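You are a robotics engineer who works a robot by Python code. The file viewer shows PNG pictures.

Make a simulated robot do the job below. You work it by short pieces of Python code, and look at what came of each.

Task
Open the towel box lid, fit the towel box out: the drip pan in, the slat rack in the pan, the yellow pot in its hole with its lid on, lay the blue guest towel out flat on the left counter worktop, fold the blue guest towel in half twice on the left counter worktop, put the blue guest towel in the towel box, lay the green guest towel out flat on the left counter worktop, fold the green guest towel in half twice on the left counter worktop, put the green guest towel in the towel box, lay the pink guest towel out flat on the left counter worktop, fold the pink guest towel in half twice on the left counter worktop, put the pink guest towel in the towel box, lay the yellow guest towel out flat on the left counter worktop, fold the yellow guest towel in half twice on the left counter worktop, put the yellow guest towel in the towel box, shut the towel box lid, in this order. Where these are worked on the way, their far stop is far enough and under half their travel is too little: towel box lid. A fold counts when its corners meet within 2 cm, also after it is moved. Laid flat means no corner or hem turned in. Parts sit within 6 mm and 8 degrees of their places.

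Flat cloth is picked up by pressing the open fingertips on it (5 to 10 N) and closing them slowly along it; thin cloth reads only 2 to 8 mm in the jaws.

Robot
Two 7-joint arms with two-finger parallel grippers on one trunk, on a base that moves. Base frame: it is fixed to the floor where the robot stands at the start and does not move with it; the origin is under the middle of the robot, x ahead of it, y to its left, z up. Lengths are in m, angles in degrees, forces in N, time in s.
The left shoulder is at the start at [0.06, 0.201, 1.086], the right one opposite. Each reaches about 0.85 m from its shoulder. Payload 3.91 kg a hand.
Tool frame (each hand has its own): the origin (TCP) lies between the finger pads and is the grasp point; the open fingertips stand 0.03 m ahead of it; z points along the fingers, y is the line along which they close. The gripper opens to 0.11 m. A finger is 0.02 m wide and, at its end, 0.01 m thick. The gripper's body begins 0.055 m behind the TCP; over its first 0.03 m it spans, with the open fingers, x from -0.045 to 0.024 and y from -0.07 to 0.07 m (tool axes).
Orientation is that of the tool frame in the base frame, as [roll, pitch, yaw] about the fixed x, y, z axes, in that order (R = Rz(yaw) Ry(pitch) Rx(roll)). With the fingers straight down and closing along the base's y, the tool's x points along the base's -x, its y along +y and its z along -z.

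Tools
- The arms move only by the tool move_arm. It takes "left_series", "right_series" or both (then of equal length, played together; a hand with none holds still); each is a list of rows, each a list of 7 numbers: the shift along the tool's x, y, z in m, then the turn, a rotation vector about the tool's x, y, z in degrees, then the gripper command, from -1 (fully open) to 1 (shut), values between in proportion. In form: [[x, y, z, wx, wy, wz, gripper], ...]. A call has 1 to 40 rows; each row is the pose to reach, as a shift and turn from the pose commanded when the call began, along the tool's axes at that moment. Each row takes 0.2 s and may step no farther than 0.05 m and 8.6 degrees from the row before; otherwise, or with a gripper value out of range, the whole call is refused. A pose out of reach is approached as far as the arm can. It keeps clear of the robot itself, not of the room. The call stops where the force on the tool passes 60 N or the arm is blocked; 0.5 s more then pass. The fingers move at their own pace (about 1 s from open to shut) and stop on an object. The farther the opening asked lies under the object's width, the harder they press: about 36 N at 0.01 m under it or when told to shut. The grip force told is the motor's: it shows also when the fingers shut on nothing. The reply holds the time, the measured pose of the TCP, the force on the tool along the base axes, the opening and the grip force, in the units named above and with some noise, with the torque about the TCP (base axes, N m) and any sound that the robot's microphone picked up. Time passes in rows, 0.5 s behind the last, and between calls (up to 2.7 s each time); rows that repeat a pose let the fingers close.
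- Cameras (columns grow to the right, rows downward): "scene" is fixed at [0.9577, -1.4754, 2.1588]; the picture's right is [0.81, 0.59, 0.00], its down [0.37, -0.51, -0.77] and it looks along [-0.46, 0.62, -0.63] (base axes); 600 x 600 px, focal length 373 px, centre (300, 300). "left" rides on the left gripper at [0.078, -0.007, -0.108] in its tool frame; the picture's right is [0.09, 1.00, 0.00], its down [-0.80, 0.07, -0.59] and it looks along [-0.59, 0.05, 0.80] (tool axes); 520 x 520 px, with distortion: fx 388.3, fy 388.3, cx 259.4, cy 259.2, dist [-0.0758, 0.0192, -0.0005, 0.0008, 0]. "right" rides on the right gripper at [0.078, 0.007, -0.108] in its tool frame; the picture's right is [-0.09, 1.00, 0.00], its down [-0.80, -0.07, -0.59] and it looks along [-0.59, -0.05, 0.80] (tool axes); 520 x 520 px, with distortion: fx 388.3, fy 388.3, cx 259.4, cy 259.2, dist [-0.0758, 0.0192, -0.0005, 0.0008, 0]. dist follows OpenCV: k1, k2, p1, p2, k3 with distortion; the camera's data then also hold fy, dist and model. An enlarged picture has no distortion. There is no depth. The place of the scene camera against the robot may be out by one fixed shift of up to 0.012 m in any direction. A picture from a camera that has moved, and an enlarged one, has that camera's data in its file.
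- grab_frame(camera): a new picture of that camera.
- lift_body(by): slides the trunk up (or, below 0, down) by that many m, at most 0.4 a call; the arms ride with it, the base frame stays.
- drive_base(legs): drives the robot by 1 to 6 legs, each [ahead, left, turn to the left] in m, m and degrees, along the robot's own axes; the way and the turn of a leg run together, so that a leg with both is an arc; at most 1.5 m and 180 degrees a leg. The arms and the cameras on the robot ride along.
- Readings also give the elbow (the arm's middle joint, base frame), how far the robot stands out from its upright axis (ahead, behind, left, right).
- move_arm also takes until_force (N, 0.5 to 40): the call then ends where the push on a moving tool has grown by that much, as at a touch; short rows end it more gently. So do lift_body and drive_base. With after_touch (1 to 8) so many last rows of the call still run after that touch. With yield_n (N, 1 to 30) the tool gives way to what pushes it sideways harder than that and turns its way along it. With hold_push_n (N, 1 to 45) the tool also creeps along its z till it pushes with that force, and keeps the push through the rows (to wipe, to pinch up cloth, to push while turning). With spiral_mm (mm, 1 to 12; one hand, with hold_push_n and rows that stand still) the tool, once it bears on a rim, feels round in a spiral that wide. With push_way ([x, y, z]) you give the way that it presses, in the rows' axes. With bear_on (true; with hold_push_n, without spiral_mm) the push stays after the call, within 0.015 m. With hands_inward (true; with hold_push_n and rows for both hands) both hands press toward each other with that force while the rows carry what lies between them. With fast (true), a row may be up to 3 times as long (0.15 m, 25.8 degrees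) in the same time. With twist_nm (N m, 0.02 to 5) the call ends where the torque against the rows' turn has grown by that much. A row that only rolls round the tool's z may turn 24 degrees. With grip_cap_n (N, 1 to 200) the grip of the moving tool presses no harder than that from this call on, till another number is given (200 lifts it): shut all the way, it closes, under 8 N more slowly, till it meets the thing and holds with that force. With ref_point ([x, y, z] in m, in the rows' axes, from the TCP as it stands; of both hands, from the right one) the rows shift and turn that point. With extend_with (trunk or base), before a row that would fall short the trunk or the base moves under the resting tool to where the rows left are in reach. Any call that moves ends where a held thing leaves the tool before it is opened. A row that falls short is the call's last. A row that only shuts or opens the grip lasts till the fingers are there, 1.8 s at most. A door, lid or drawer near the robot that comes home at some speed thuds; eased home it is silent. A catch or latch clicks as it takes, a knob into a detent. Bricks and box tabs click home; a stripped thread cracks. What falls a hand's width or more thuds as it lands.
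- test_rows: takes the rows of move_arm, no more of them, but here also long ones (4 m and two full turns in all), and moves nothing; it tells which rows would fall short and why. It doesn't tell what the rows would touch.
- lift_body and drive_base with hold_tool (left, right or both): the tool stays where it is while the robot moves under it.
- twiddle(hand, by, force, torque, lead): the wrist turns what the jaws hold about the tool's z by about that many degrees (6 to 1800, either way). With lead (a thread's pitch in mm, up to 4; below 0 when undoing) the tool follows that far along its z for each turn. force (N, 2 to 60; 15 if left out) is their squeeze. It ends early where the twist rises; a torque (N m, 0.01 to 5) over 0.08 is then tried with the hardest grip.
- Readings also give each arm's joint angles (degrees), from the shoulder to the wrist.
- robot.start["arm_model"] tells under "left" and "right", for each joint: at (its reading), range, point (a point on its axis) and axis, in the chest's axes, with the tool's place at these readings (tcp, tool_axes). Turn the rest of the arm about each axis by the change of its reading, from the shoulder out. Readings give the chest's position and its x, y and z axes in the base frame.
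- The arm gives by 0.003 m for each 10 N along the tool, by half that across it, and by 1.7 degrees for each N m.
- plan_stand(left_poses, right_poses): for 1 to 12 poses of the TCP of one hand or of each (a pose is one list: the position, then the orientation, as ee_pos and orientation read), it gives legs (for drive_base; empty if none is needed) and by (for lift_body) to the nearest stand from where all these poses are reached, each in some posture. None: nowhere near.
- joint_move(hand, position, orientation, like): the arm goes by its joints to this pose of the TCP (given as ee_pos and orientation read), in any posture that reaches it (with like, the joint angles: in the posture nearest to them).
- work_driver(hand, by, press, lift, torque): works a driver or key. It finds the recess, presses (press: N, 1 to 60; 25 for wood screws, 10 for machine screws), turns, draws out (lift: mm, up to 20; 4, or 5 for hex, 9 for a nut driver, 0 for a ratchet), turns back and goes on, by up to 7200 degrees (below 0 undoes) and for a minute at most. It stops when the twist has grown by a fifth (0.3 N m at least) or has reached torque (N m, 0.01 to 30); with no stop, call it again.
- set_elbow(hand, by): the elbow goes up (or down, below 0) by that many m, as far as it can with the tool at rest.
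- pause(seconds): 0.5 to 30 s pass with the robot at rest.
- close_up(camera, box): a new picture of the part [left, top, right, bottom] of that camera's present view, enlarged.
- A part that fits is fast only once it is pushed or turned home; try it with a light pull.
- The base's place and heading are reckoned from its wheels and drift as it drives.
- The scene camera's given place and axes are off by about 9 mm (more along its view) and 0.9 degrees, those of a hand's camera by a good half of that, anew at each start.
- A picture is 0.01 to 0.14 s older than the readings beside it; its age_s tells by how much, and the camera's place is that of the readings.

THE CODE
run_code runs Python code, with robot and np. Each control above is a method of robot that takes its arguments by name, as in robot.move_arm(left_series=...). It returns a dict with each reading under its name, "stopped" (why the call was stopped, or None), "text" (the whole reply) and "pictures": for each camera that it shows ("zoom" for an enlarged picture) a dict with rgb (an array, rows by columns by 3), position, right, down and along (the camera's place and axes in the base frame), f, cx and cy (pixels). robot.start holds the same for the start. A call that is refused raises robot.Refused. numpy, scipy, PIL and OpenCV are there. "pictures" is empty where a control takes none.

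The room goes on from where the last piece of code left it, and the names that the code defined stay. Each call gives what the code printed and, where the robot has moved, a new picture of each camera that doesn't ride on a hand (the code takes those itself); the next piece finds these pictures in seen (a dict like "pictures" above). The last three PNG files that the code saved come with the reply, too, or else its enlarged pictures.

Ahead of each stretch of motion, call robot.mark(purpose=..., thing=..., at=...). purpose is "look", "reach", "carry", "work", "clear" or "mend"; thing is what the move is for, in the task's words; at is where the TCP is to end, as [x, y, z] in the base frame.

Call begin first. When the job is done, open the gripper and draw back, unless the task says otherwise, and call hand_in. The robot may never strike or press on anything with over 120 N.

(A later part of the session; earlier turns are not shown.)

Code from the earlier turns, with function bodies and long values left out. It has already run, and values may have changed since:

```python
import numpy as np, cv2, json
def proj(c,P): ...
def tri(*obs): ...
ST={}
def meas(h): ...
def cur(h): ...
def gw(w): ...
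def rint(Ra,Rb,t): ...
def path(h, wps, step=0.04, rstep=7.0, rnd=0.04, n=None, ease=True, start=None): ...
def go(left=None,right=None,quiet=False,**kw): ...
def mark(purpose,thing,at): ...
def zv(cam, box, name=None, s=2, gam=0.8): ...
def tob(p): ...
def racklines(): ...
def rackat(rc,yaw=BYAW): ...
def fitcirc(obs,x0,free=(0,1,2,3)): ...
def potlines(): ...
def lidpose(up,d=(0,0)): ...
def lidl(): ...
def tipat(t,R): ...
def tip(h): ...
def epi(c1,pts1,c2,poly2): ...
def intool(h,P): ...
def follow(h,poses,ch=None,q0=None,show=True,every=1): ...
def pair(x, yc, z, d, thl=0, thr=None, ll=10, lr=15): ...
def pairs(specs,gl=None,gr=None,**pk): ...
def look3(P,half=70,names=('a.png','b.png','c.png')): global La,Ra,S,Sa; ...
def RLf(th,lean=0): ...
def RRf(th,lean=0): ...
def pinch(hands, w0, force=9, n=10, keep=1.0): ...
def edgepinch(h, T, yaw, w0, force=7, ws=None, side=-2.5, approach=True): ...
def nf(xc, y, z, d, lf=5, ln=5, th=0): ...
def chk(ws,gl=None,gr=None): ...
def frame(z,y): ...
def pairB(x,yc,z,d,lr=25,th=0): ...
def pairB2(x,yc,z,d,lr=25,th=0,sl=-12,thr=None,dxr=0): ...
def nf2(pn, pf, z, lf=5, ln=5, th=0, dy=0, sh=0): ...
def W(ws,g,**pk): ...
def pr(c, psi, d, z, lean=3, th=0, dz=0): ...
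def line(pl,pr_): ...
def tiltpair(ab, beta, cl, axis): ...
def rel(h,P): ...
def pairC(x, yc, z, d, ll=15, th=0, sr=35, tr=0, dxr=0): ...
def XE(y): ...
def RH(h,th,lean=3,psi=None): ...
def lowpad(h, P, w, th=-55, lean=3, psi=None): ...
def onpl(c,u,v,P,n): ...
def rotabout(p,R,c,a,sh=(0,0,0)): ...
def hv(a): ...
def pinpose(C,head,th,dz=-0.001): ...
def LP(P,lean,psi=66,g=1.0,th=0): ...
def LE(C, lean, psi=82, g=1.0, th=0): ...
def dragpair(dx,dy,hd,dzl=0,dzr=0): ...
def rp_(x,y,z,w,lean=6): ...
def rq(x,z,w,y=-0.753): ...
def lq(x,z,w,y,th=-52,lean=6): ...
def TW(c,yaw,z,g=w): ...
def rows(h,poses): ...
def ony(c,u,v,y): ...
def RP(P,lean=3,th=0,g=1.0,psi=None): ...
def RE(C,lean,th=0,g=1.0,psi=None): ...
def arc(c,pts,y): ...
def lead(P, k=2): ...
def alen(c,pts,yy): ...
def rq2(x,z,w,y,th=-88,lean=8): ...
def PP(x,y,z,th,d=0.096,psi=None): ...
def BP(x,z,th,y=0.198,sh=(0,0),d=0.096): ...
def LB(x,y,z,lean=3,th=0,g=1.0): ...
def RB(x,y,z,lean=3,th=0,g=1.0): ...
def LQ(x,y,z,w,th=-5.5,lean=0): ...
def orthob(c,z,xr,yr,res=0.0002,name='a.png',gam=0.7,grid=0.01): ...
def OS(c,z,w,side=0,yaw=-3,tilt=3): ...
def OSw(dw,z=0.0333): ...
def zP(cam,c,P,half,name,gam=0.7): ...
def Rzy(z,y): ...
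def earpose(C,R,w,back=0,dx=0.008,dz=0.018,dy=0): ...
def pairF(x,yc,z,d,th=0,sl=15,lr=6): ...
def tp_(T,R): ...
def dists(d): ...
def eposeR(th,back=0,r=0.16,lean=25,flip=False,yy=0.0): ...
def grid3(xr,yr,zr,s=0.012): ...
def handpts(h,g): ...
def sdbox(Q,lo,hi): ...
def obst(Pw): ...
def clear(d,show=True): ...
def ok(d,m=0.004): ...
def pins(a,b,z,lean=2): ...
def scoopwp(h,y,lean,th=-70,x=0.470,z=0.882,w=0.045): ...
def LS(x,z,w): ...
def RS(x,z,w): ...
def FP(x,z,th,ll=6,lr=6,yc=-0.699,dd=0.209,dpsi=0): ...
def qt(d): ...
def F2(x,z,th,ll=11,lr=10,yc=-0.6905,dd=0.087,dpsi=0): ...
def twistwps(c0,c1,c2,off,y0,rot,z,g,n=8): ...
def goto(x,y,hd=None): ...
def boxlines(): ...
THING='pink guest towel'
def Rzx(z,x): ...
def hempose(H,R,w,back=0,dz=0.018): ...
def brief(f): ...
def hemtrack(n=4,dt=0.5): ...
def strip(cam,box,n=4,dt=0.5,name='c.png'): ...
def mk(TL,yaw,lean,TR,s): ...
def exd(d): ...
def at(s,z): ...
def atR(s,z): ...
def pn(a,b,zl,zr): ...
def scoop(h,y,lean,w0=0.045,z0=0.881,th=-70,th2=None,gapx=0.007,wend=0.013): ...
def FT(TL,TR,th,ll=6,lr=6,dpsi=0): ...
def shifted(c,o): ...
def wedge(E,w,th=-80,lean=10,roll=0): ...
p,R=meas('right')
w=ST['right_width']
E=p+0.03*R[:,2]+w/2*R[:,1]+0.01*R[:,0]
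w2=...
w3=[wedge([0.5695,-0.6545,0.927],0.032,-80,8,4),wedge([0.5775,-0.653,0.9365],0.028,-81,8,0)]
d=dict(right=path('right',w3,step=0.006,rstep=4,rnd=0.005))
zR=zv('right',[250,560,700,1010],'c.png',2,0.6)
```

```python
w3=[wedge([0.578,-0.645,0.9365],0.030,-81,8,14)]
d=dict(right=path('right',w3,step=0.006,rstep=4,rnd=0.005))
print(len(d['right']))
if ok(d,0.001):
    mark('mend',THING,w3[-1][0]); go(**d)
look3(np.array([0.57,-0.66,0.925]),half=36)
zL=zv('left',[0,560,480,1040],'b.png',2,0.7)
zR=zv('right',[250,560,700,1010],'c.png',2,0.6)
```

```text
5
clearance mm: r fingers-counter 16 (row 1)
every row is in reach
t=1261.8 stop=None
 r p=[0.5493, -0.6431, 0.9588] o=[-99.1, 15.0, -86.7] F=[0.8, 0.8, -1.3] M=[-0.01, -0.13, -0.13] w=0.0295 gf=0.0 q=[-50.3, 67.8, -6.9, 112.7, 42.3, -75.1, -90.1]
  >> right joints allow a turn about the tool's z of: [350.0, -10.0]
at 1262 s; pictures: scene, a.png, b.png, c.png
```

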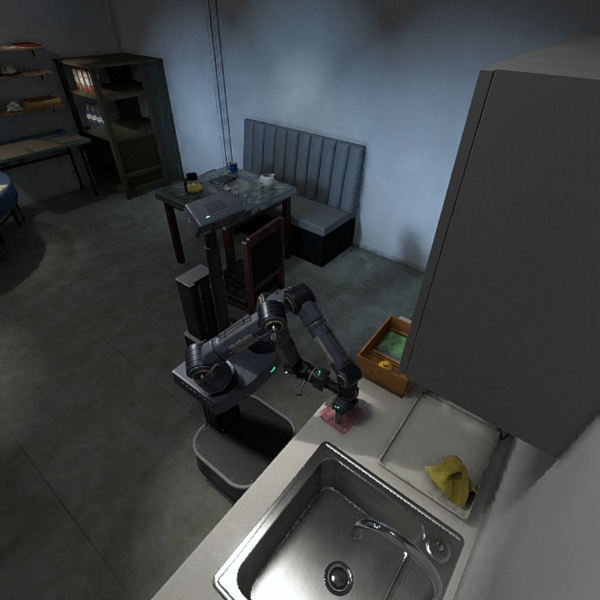

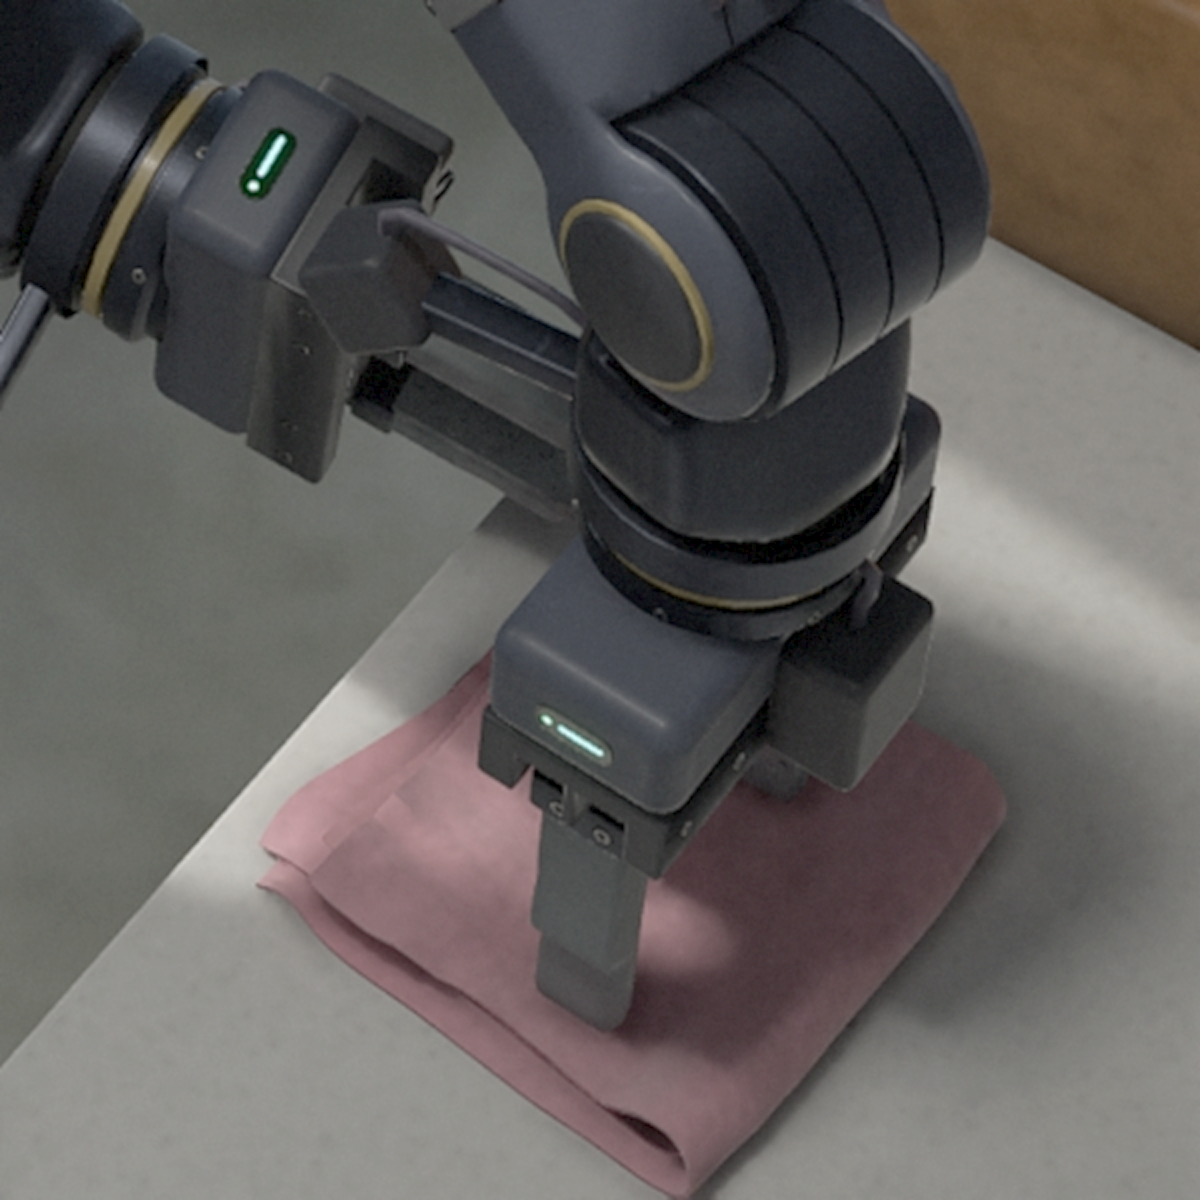

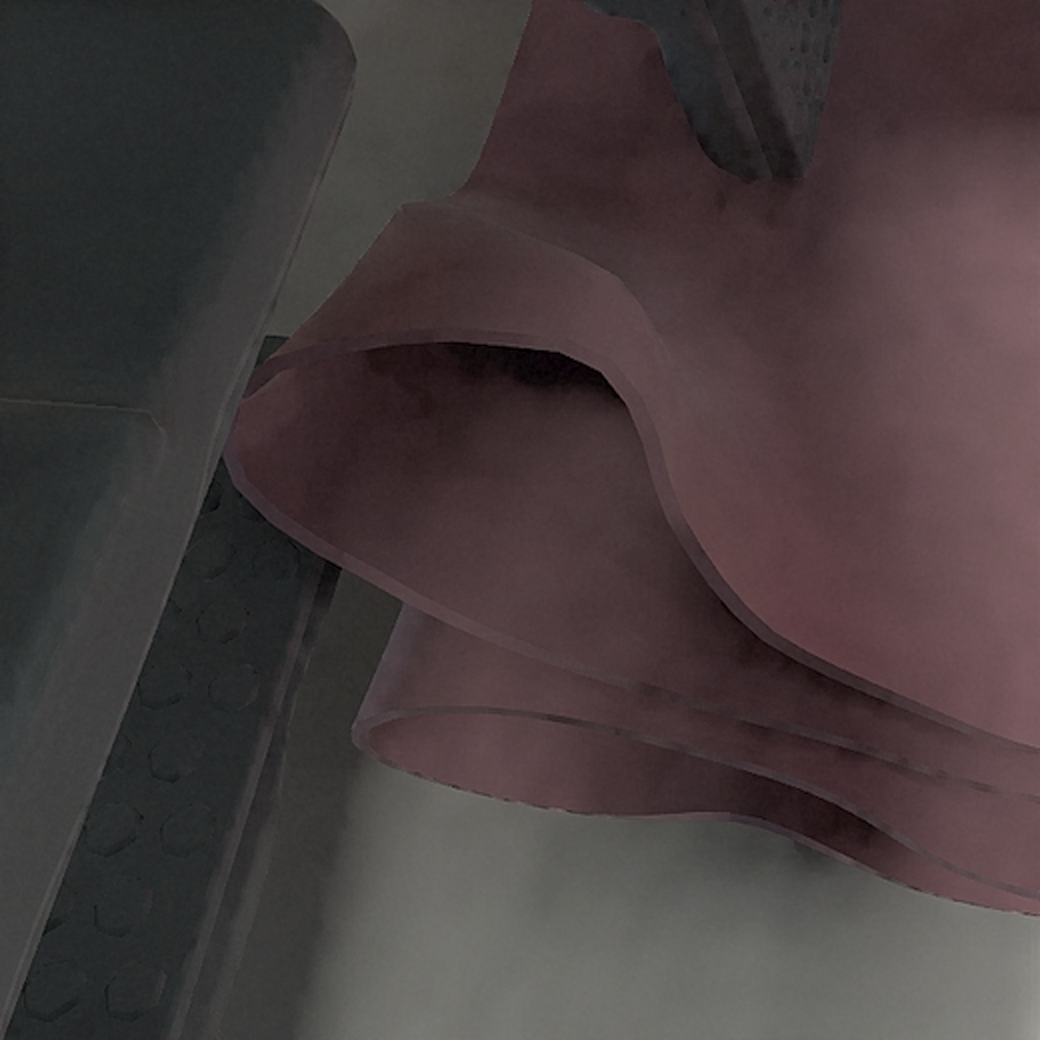

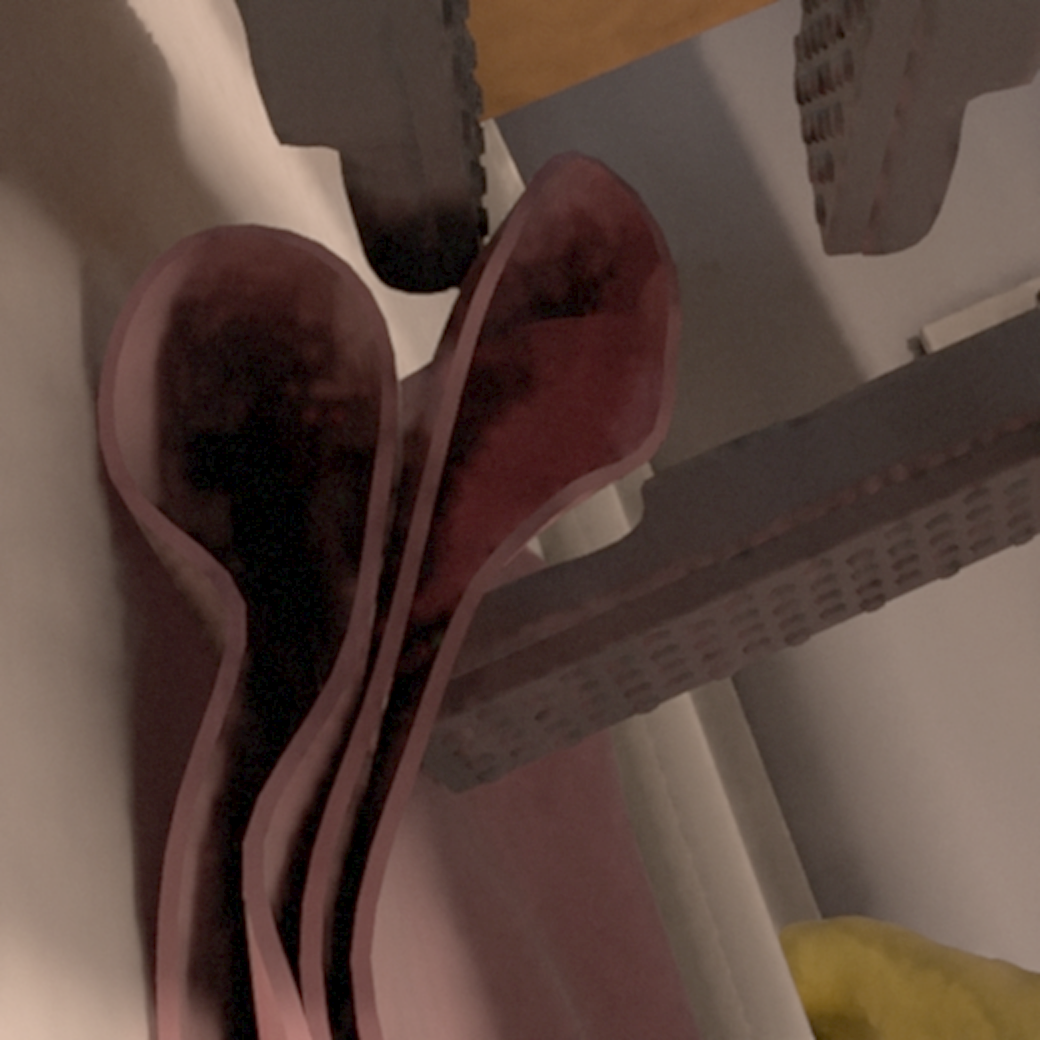

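```python
w3=[wedge([0.577,-0.654,0.9385],0.030,-81,8,12),wedge([0.575,-0.662,0.935],0.029,-81,8,6),wedge([0.573,-0.672,0.929],0.028,-81,8,2)]
d=dict(right=path('right',w3,step=0.007,rstep=4,rnd=0.005))
print(len(d['right']))
if ok(d,0.001):
    mark('mend',THING,w3[-1][0]); go(**d)
look3(np.array([0.57,-0.66,0.925]),half=36)
zR=zv('right',[250,560,700,1010],'c.png',2,0.6)
```

```text
6
clearance mm: r fingers-counter 9 (row 5)
every row is in reach
t=1263.4 stop=None
 r p=[0.5436, -0.6664, 0.9489] o=[-98.7, 3.3, -84.7] F=[1.3, 0.9, -0.7] M=[-0.02, -0.06, -0.09] w=0.0295 gf=0.0 q=[-51.7, 68.8, -11.3, 116.4, 40.3, -75.8, -95.6]
  >> right joints allow a turn about the tool's z of: [360.0, 0.0]
at 1263 s; pictures: scene, a.png, b.png, c.png
```

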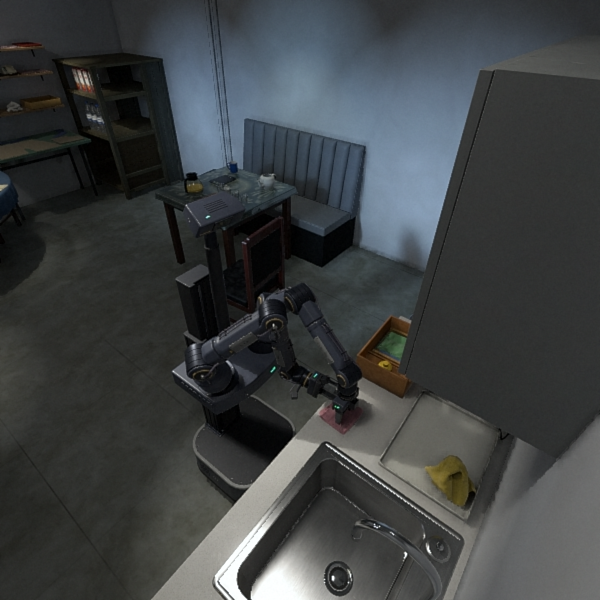

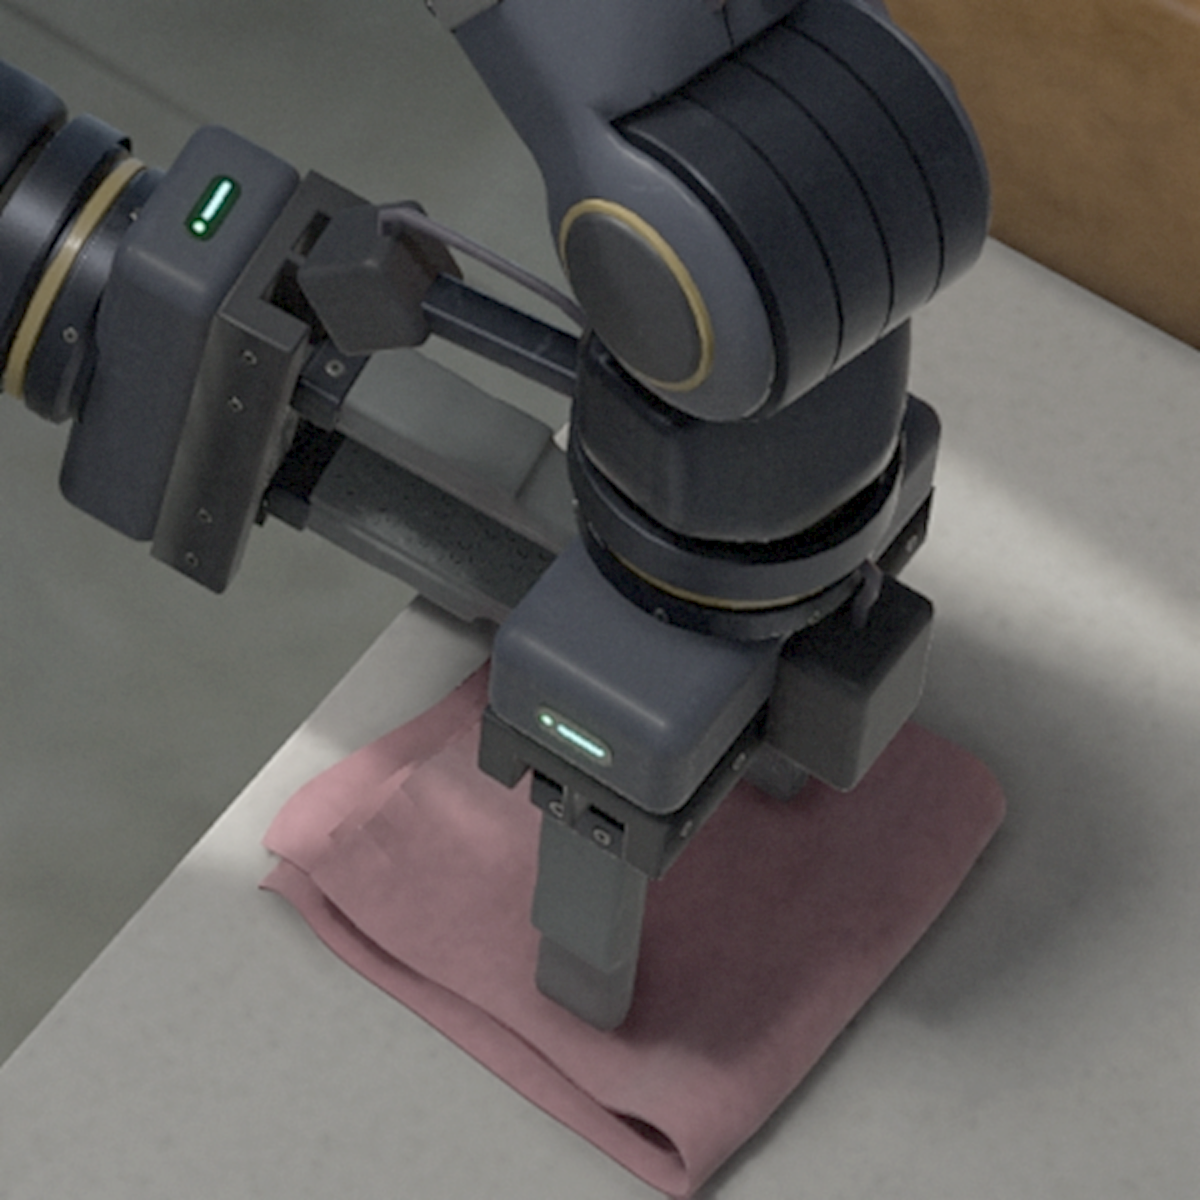

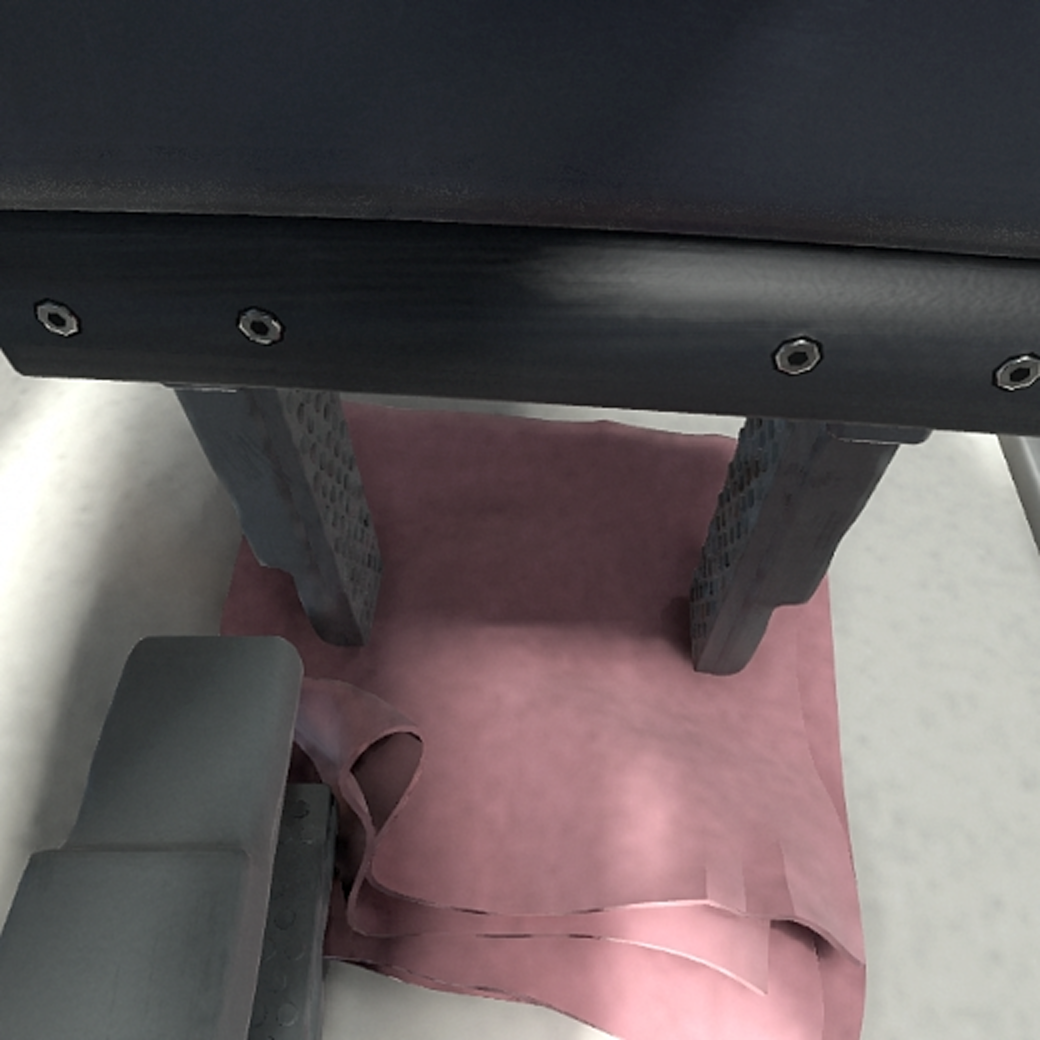

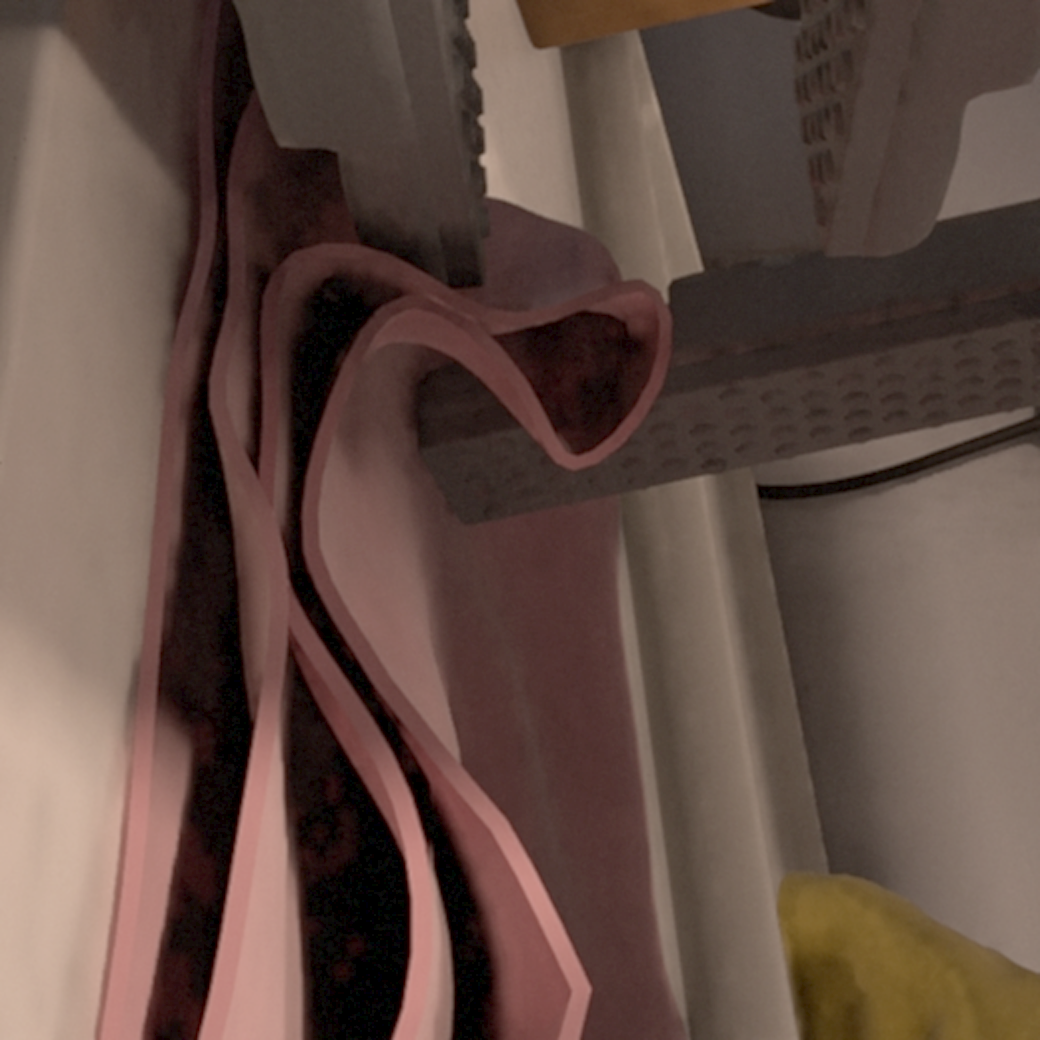

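```python
w3=[wedge([0.568,-0.663,0.9305],0.029,-81,8,2),wedge([0.553,-0.657,0.931],0.030,-81,8,1),wedge([0.525,-0.662,0.934],0.032,-81,9,0),wedge([0.503,-0.70,0.935],0.034,-80,10,0),lowpad('right',[0.497,-0.737,0.932],0.034,-80,11)]
d=dict(right=path('right',w3,step=0.014,rstep=4,rnd=0.01))
print(len(d['right']))
if ok(d,0.001):
    mark('mend',THING,w3[-1][0]); go(**d)
look3(np.array([0.57,-0.69,0.925]),half=36)
zR=zv('right',[330,440,700,880],'c.png',2,0.6)
```

```text
12
clearance mm: r fingers-counter 10 (row 0)
every row is in reach
t=1266.1 stop=None
 r p=[0.4689, -0.7425, 0.9546] o=[-99.8, 1.9, -81.6] F=[1.3, 0.9, -0.8] M=[-0.02, -0.04, -0.13] w=0.0328 gf=0.0 q=[-50.6, 66.3, -12.6, 137.8, 33.7, -89.7, -85.2]
  >> right joints allow a turn about the tool's z of: [360.0, -10.0]
at 1266 s; pictures: scene, a.png, b.png, c.png
```

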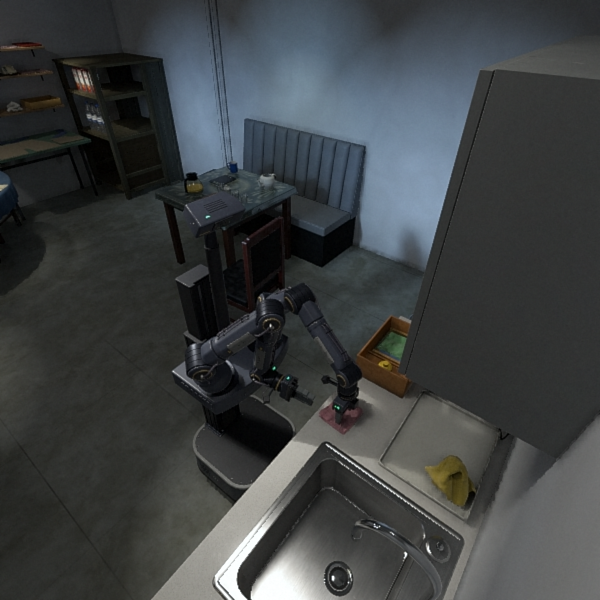

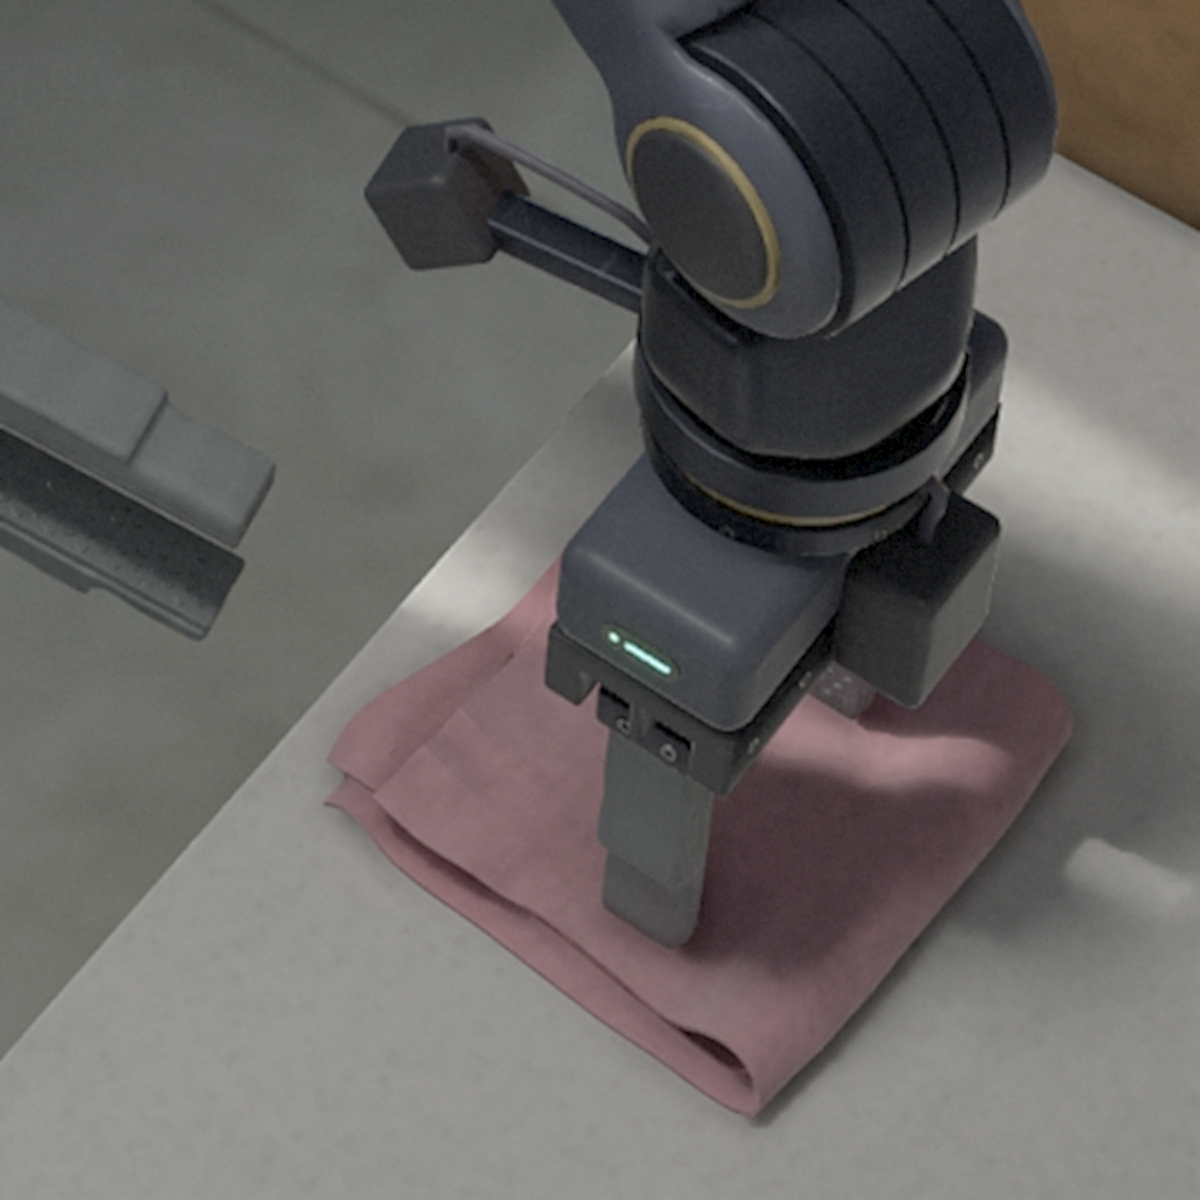

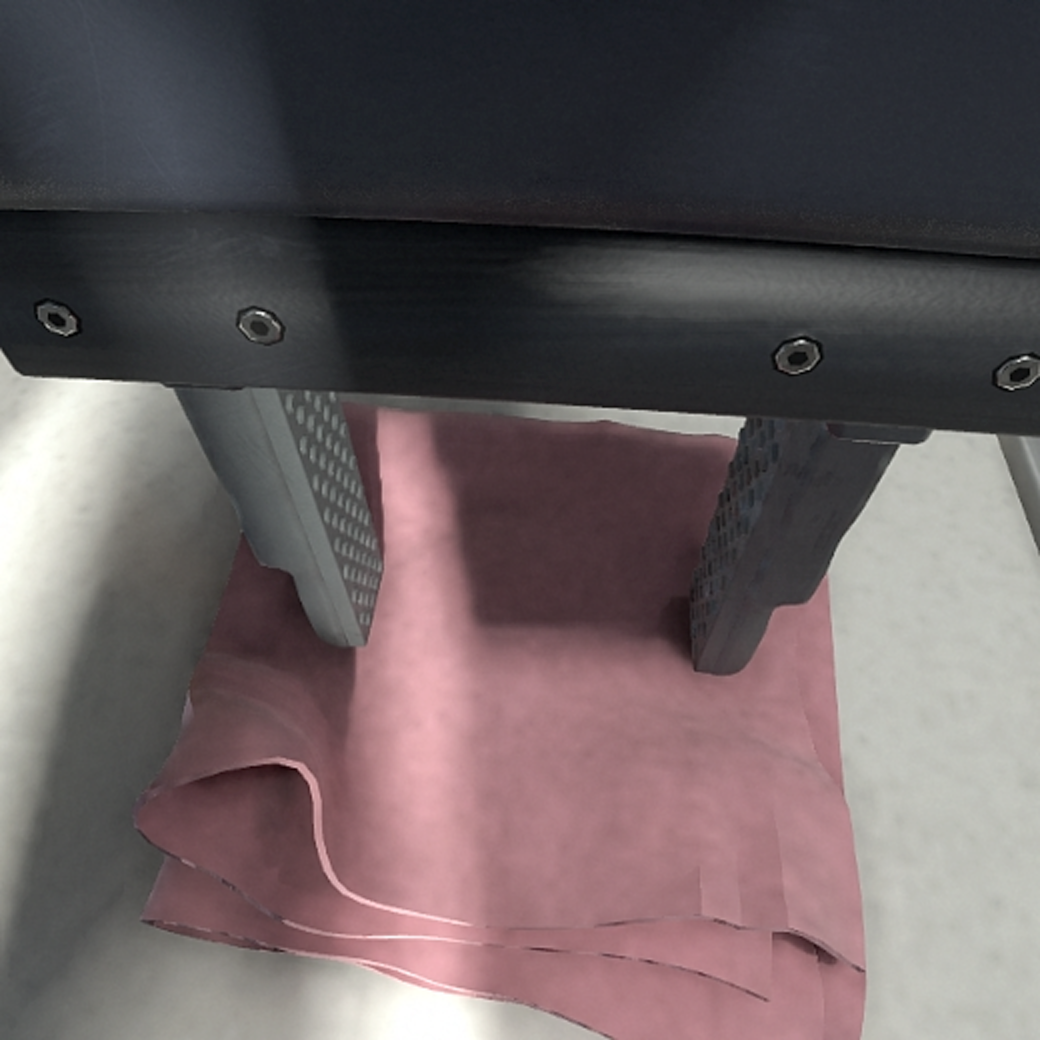

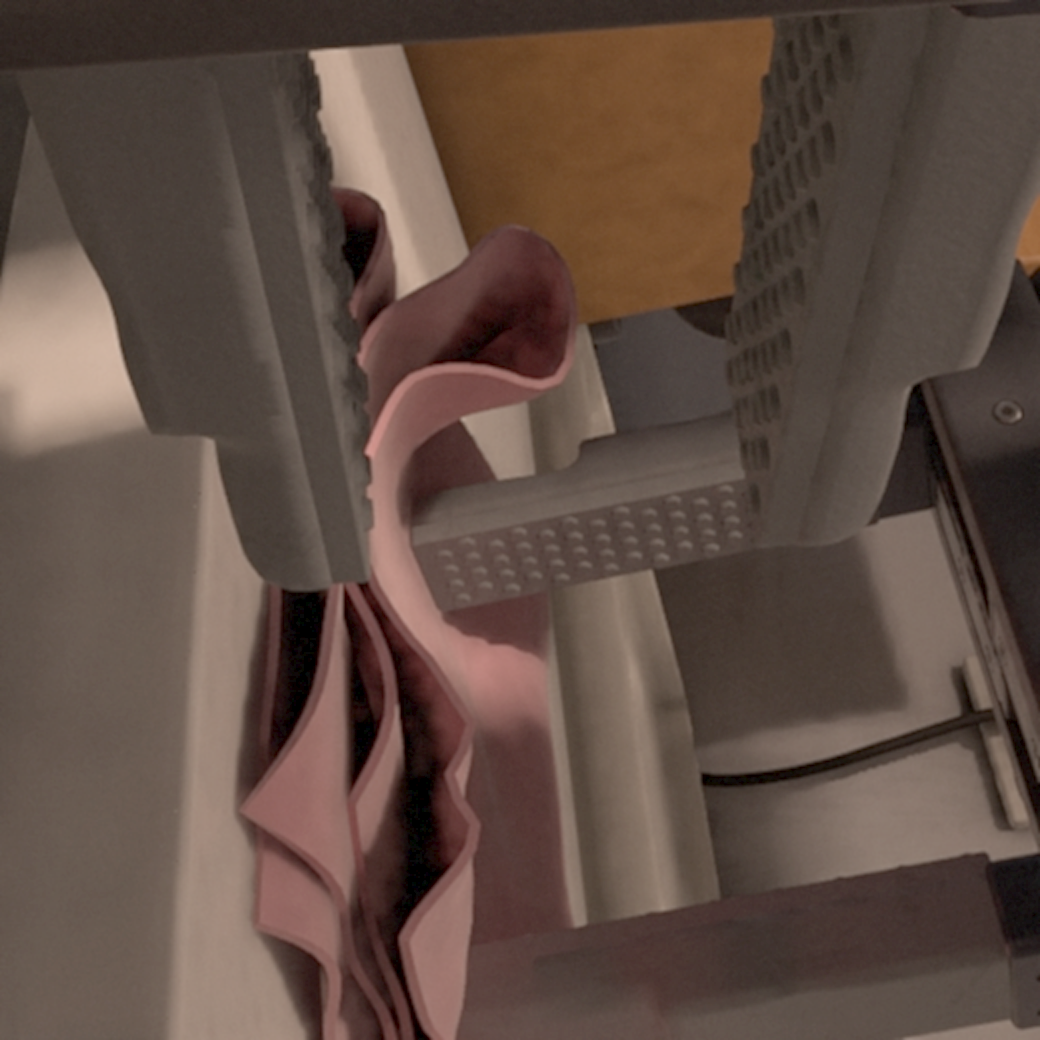

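```python
zL=zv('left',[80,660,460,1040],'b.png',2,0.7)
zR=zv('right',[420,480,570,680],'c.png',2,0.6)
```

```text
at 1266 s; pictures: b.png, c.png
```

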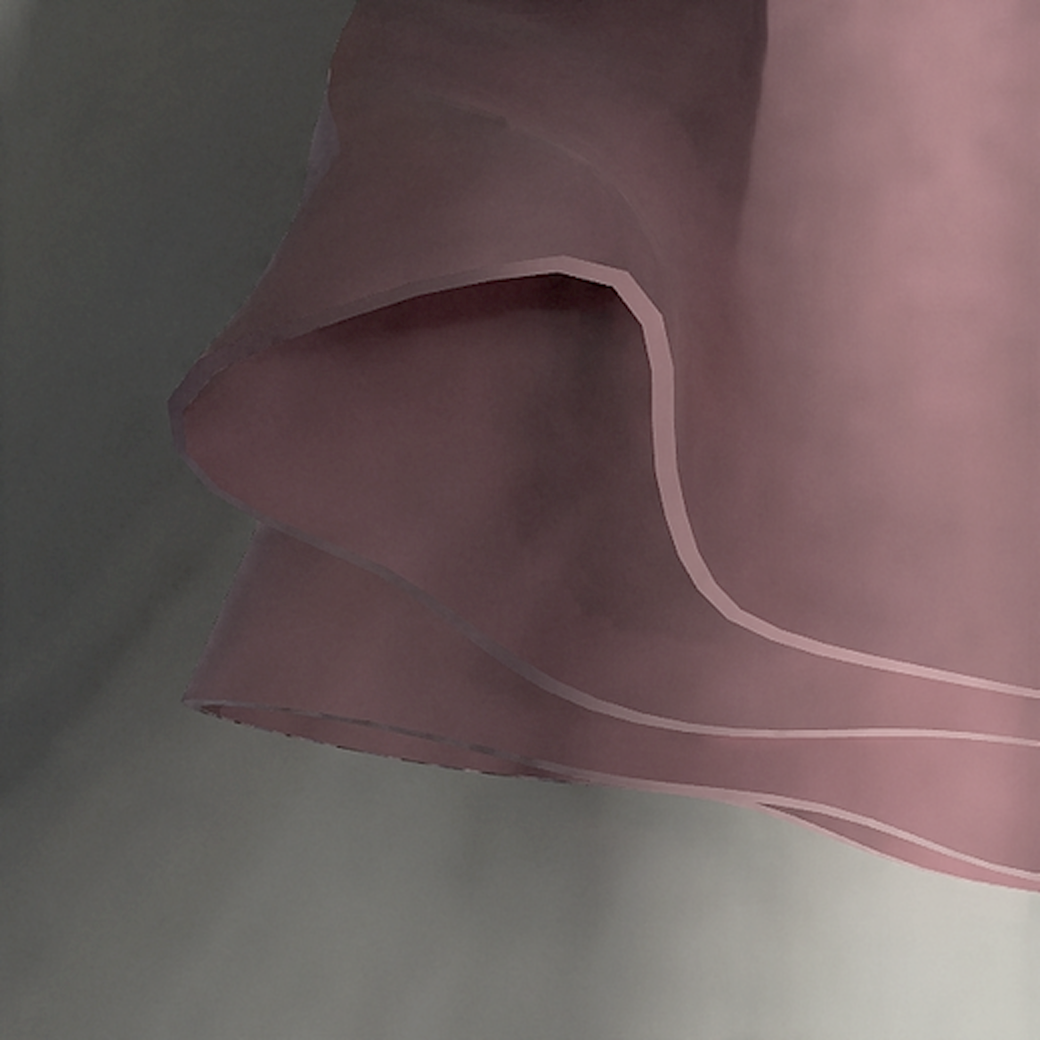

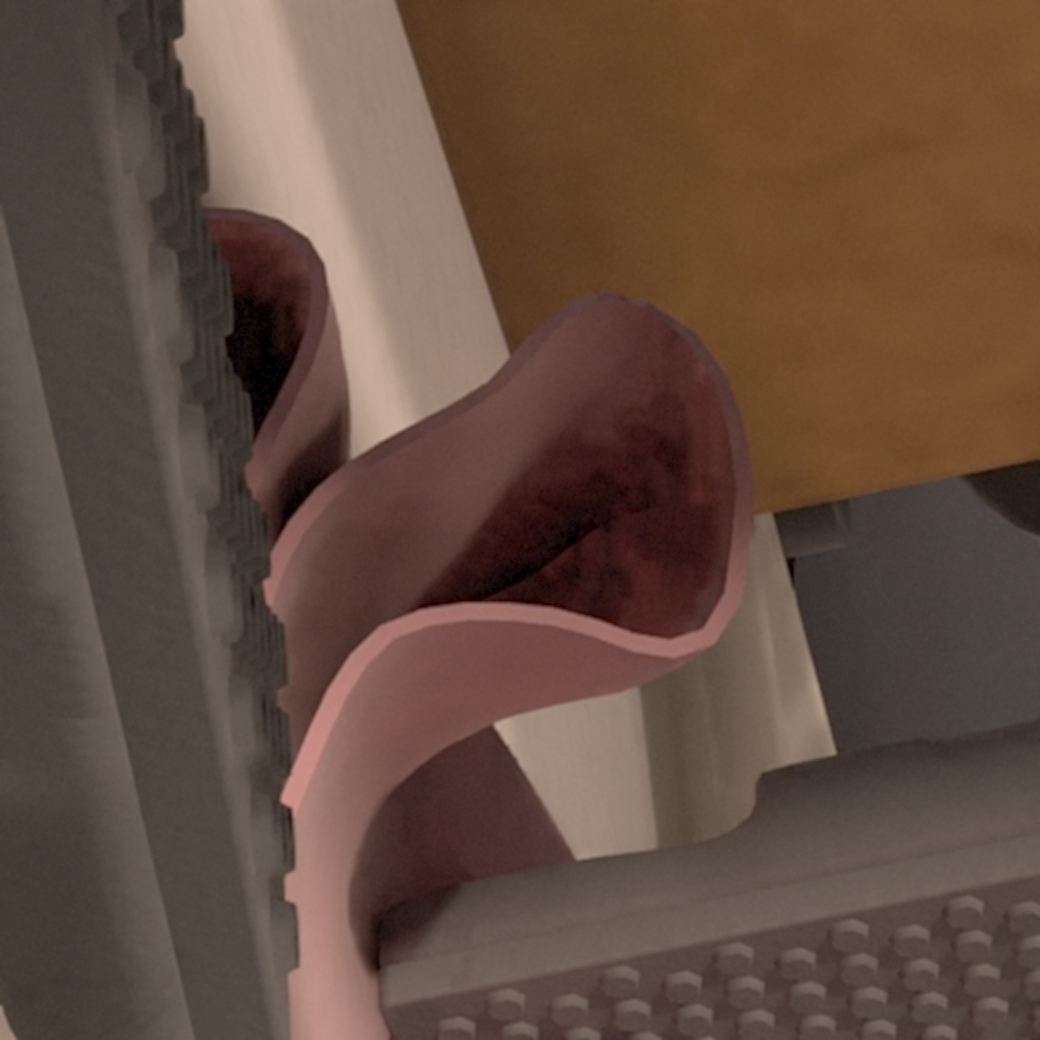

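```python
print('upF',tri((zL,175,410),(zR,610,297)))
print('loF',tri((zL,187,700),(zR,235,213)))
print('L3');epi(zL,[(185,455),(215,490),(280,535),(380,572),(460,630),(540,682),(620,712)],zR,[(610,297),(570,310),(520,355),(490,388),(420,428),(350,465),(305,510),(272,575)])
print('L2');epi(zL,[(200,700),(250,706),(330,718),(420,737),(520,760)],zR,[(235,213),(280,225),(310,250),(320,290),(305,350),(280,410),(252,470)])
print('L4');epi(zL,[(215,362),(300,328),(420,288),(560,264),(620,280),(655,320),(663,420),(675,520),(735,615)],zR,[(610,297),(660,315),(715,370),(742,450),(742,560),(715,635),(670,648),(600,628),(530,610),(450,612),(385,632),(330,705),(290,795)])
```

```text
upF (array([ 0.5609, -0.6484,  0.9413]), [0.0018, 0.0018])
loF (array([ 0.5502, -0.6439,  0.9184]), [0.0015, 0.0015])
L3
(185, 455) [534. 343.] [ 0.561  -0.6487  0.936 ] [0.0, 0.0]
(215, 490) [525. 350.] [ 0.5593 -0.6508  0.9356] [0.0, 0.0]
(280, 535) [499. 378.] [ 0.5575 -0.6545  0.934 ] [0.0, 0.0]
(380, 572) [408. 434.] [ 0.557  -0.6583  0.9278] [0.0, 0.0]
(460, 630) [342. 473.] [ 0.5548 -0.6624  0.9238] [0.0, 0.0]
(540, 682) [303. 514.] [ 0.5526 -0.6671  0.9216] [0.0, 0.0]
(620, 712) [277. 566.] [ 0.5515 -0.6719  0.92  ] [0.0, 0.0]
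L2
(200, 700) [315. 269.] [ 0.5505 -0.6482  0.9236] [0.0, 0.0]
(250, 706) [317. 300.] [ 0.5503 -0.6512  0.9237] [0.0, 0.0]
(330, 718) [305. 350.] [ 0.55   -0.6557  0.9228] [0.0, 0.0]
(420, 737) [281. 408.] [ 0.5495 -0.6607  0.9212] [0.0, 0.0]
(520, 760) [253. 468.] [ 0.5487 -0.6662  0.9195] [0.0001, 0.0001]
L4
(215, 362) [722. 389.] [ 0.5629 -0.6544  0.9479] [0.0, 0.0]
(300, 328) [742. 450.] [ 0.5646 -0.6586  0.9485] [0.0, 0.0]
(420, 288) [742. 541.] [ 0.5674 -0.6638  0.9474] [0.0, 0.0]
(560, 264) [330. 705.] [ 0.5792 -0.661   0.9168] [0.0, 0.0]
(620, 280) [309. 752.] [ 0.5787 -0.6649  0.9153] [0.0, 0.0]
(655, 320) [304. 764.] [ 0.576  -0.668   0.9155] [0.0, 0.0]
(663, 420) [323. 721.] [ 0.5686 -0.6707  0.9186] [0.0, 0.0]
(675, 520) [717. 630.] [ 0.5567 -0.6794  0.946 ] [0.0, 0.0]
(735, 615) [715. 635.] [ 0.5524 -0.6833  0.9462] [0.0, 0.0]
at 1266 s; pictures: none, as the robot has not moved
```

```python
pL,RL=cur('left')[:2]
wl=[(pL+np.array([0,0,0.02]),RL,gw(0.066)),
    (np.array([0.595,-0.685,1.0]),rint(RL,lowpad('left',[0.535,-0.635,0.975],0.045,-22,12)[1],0.35),gw(0.056)),
    lowpad('left',[0.545,-0.632,0.975],0.045,-28,12),
    lowpad('left',[0.532,-0.632,0.948],0.042,-58,14),
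    lowpad('left',[0.541,-0.637,0.9325],0.040,-75,14)]
d=dict(left=path('left',wl,step=0.03,rstep=7,rnd=0.02))
print(len(d['left']))
if ok(d,0.002):
    mark('mend',THING,wl[-1][0]); go(**d)
look3(np.array([0.57,-0.69,0.925]),half=36)
```

```text
23
clearance mm: l fingers-counter 15 (row 22)
every row is in reach
t=1271.4 stop=None
 l p=[0.5169, -0.6287, 0.9599] o=[104.6, 3.5, 74.3] F=[0.5, 0.7, 0.5] M=[0.01, 0.06, -0.1] w=0.0407 gf=0.2 q=[-40.4, 58.7, -36.0, 140.9, -0.2, -82.5, -74.9]
  >> left joints allow a turn about the tool's z of: [0.0, -360.0]
at 1271 s; pictures: scene, a.png, b.png, c.png
```

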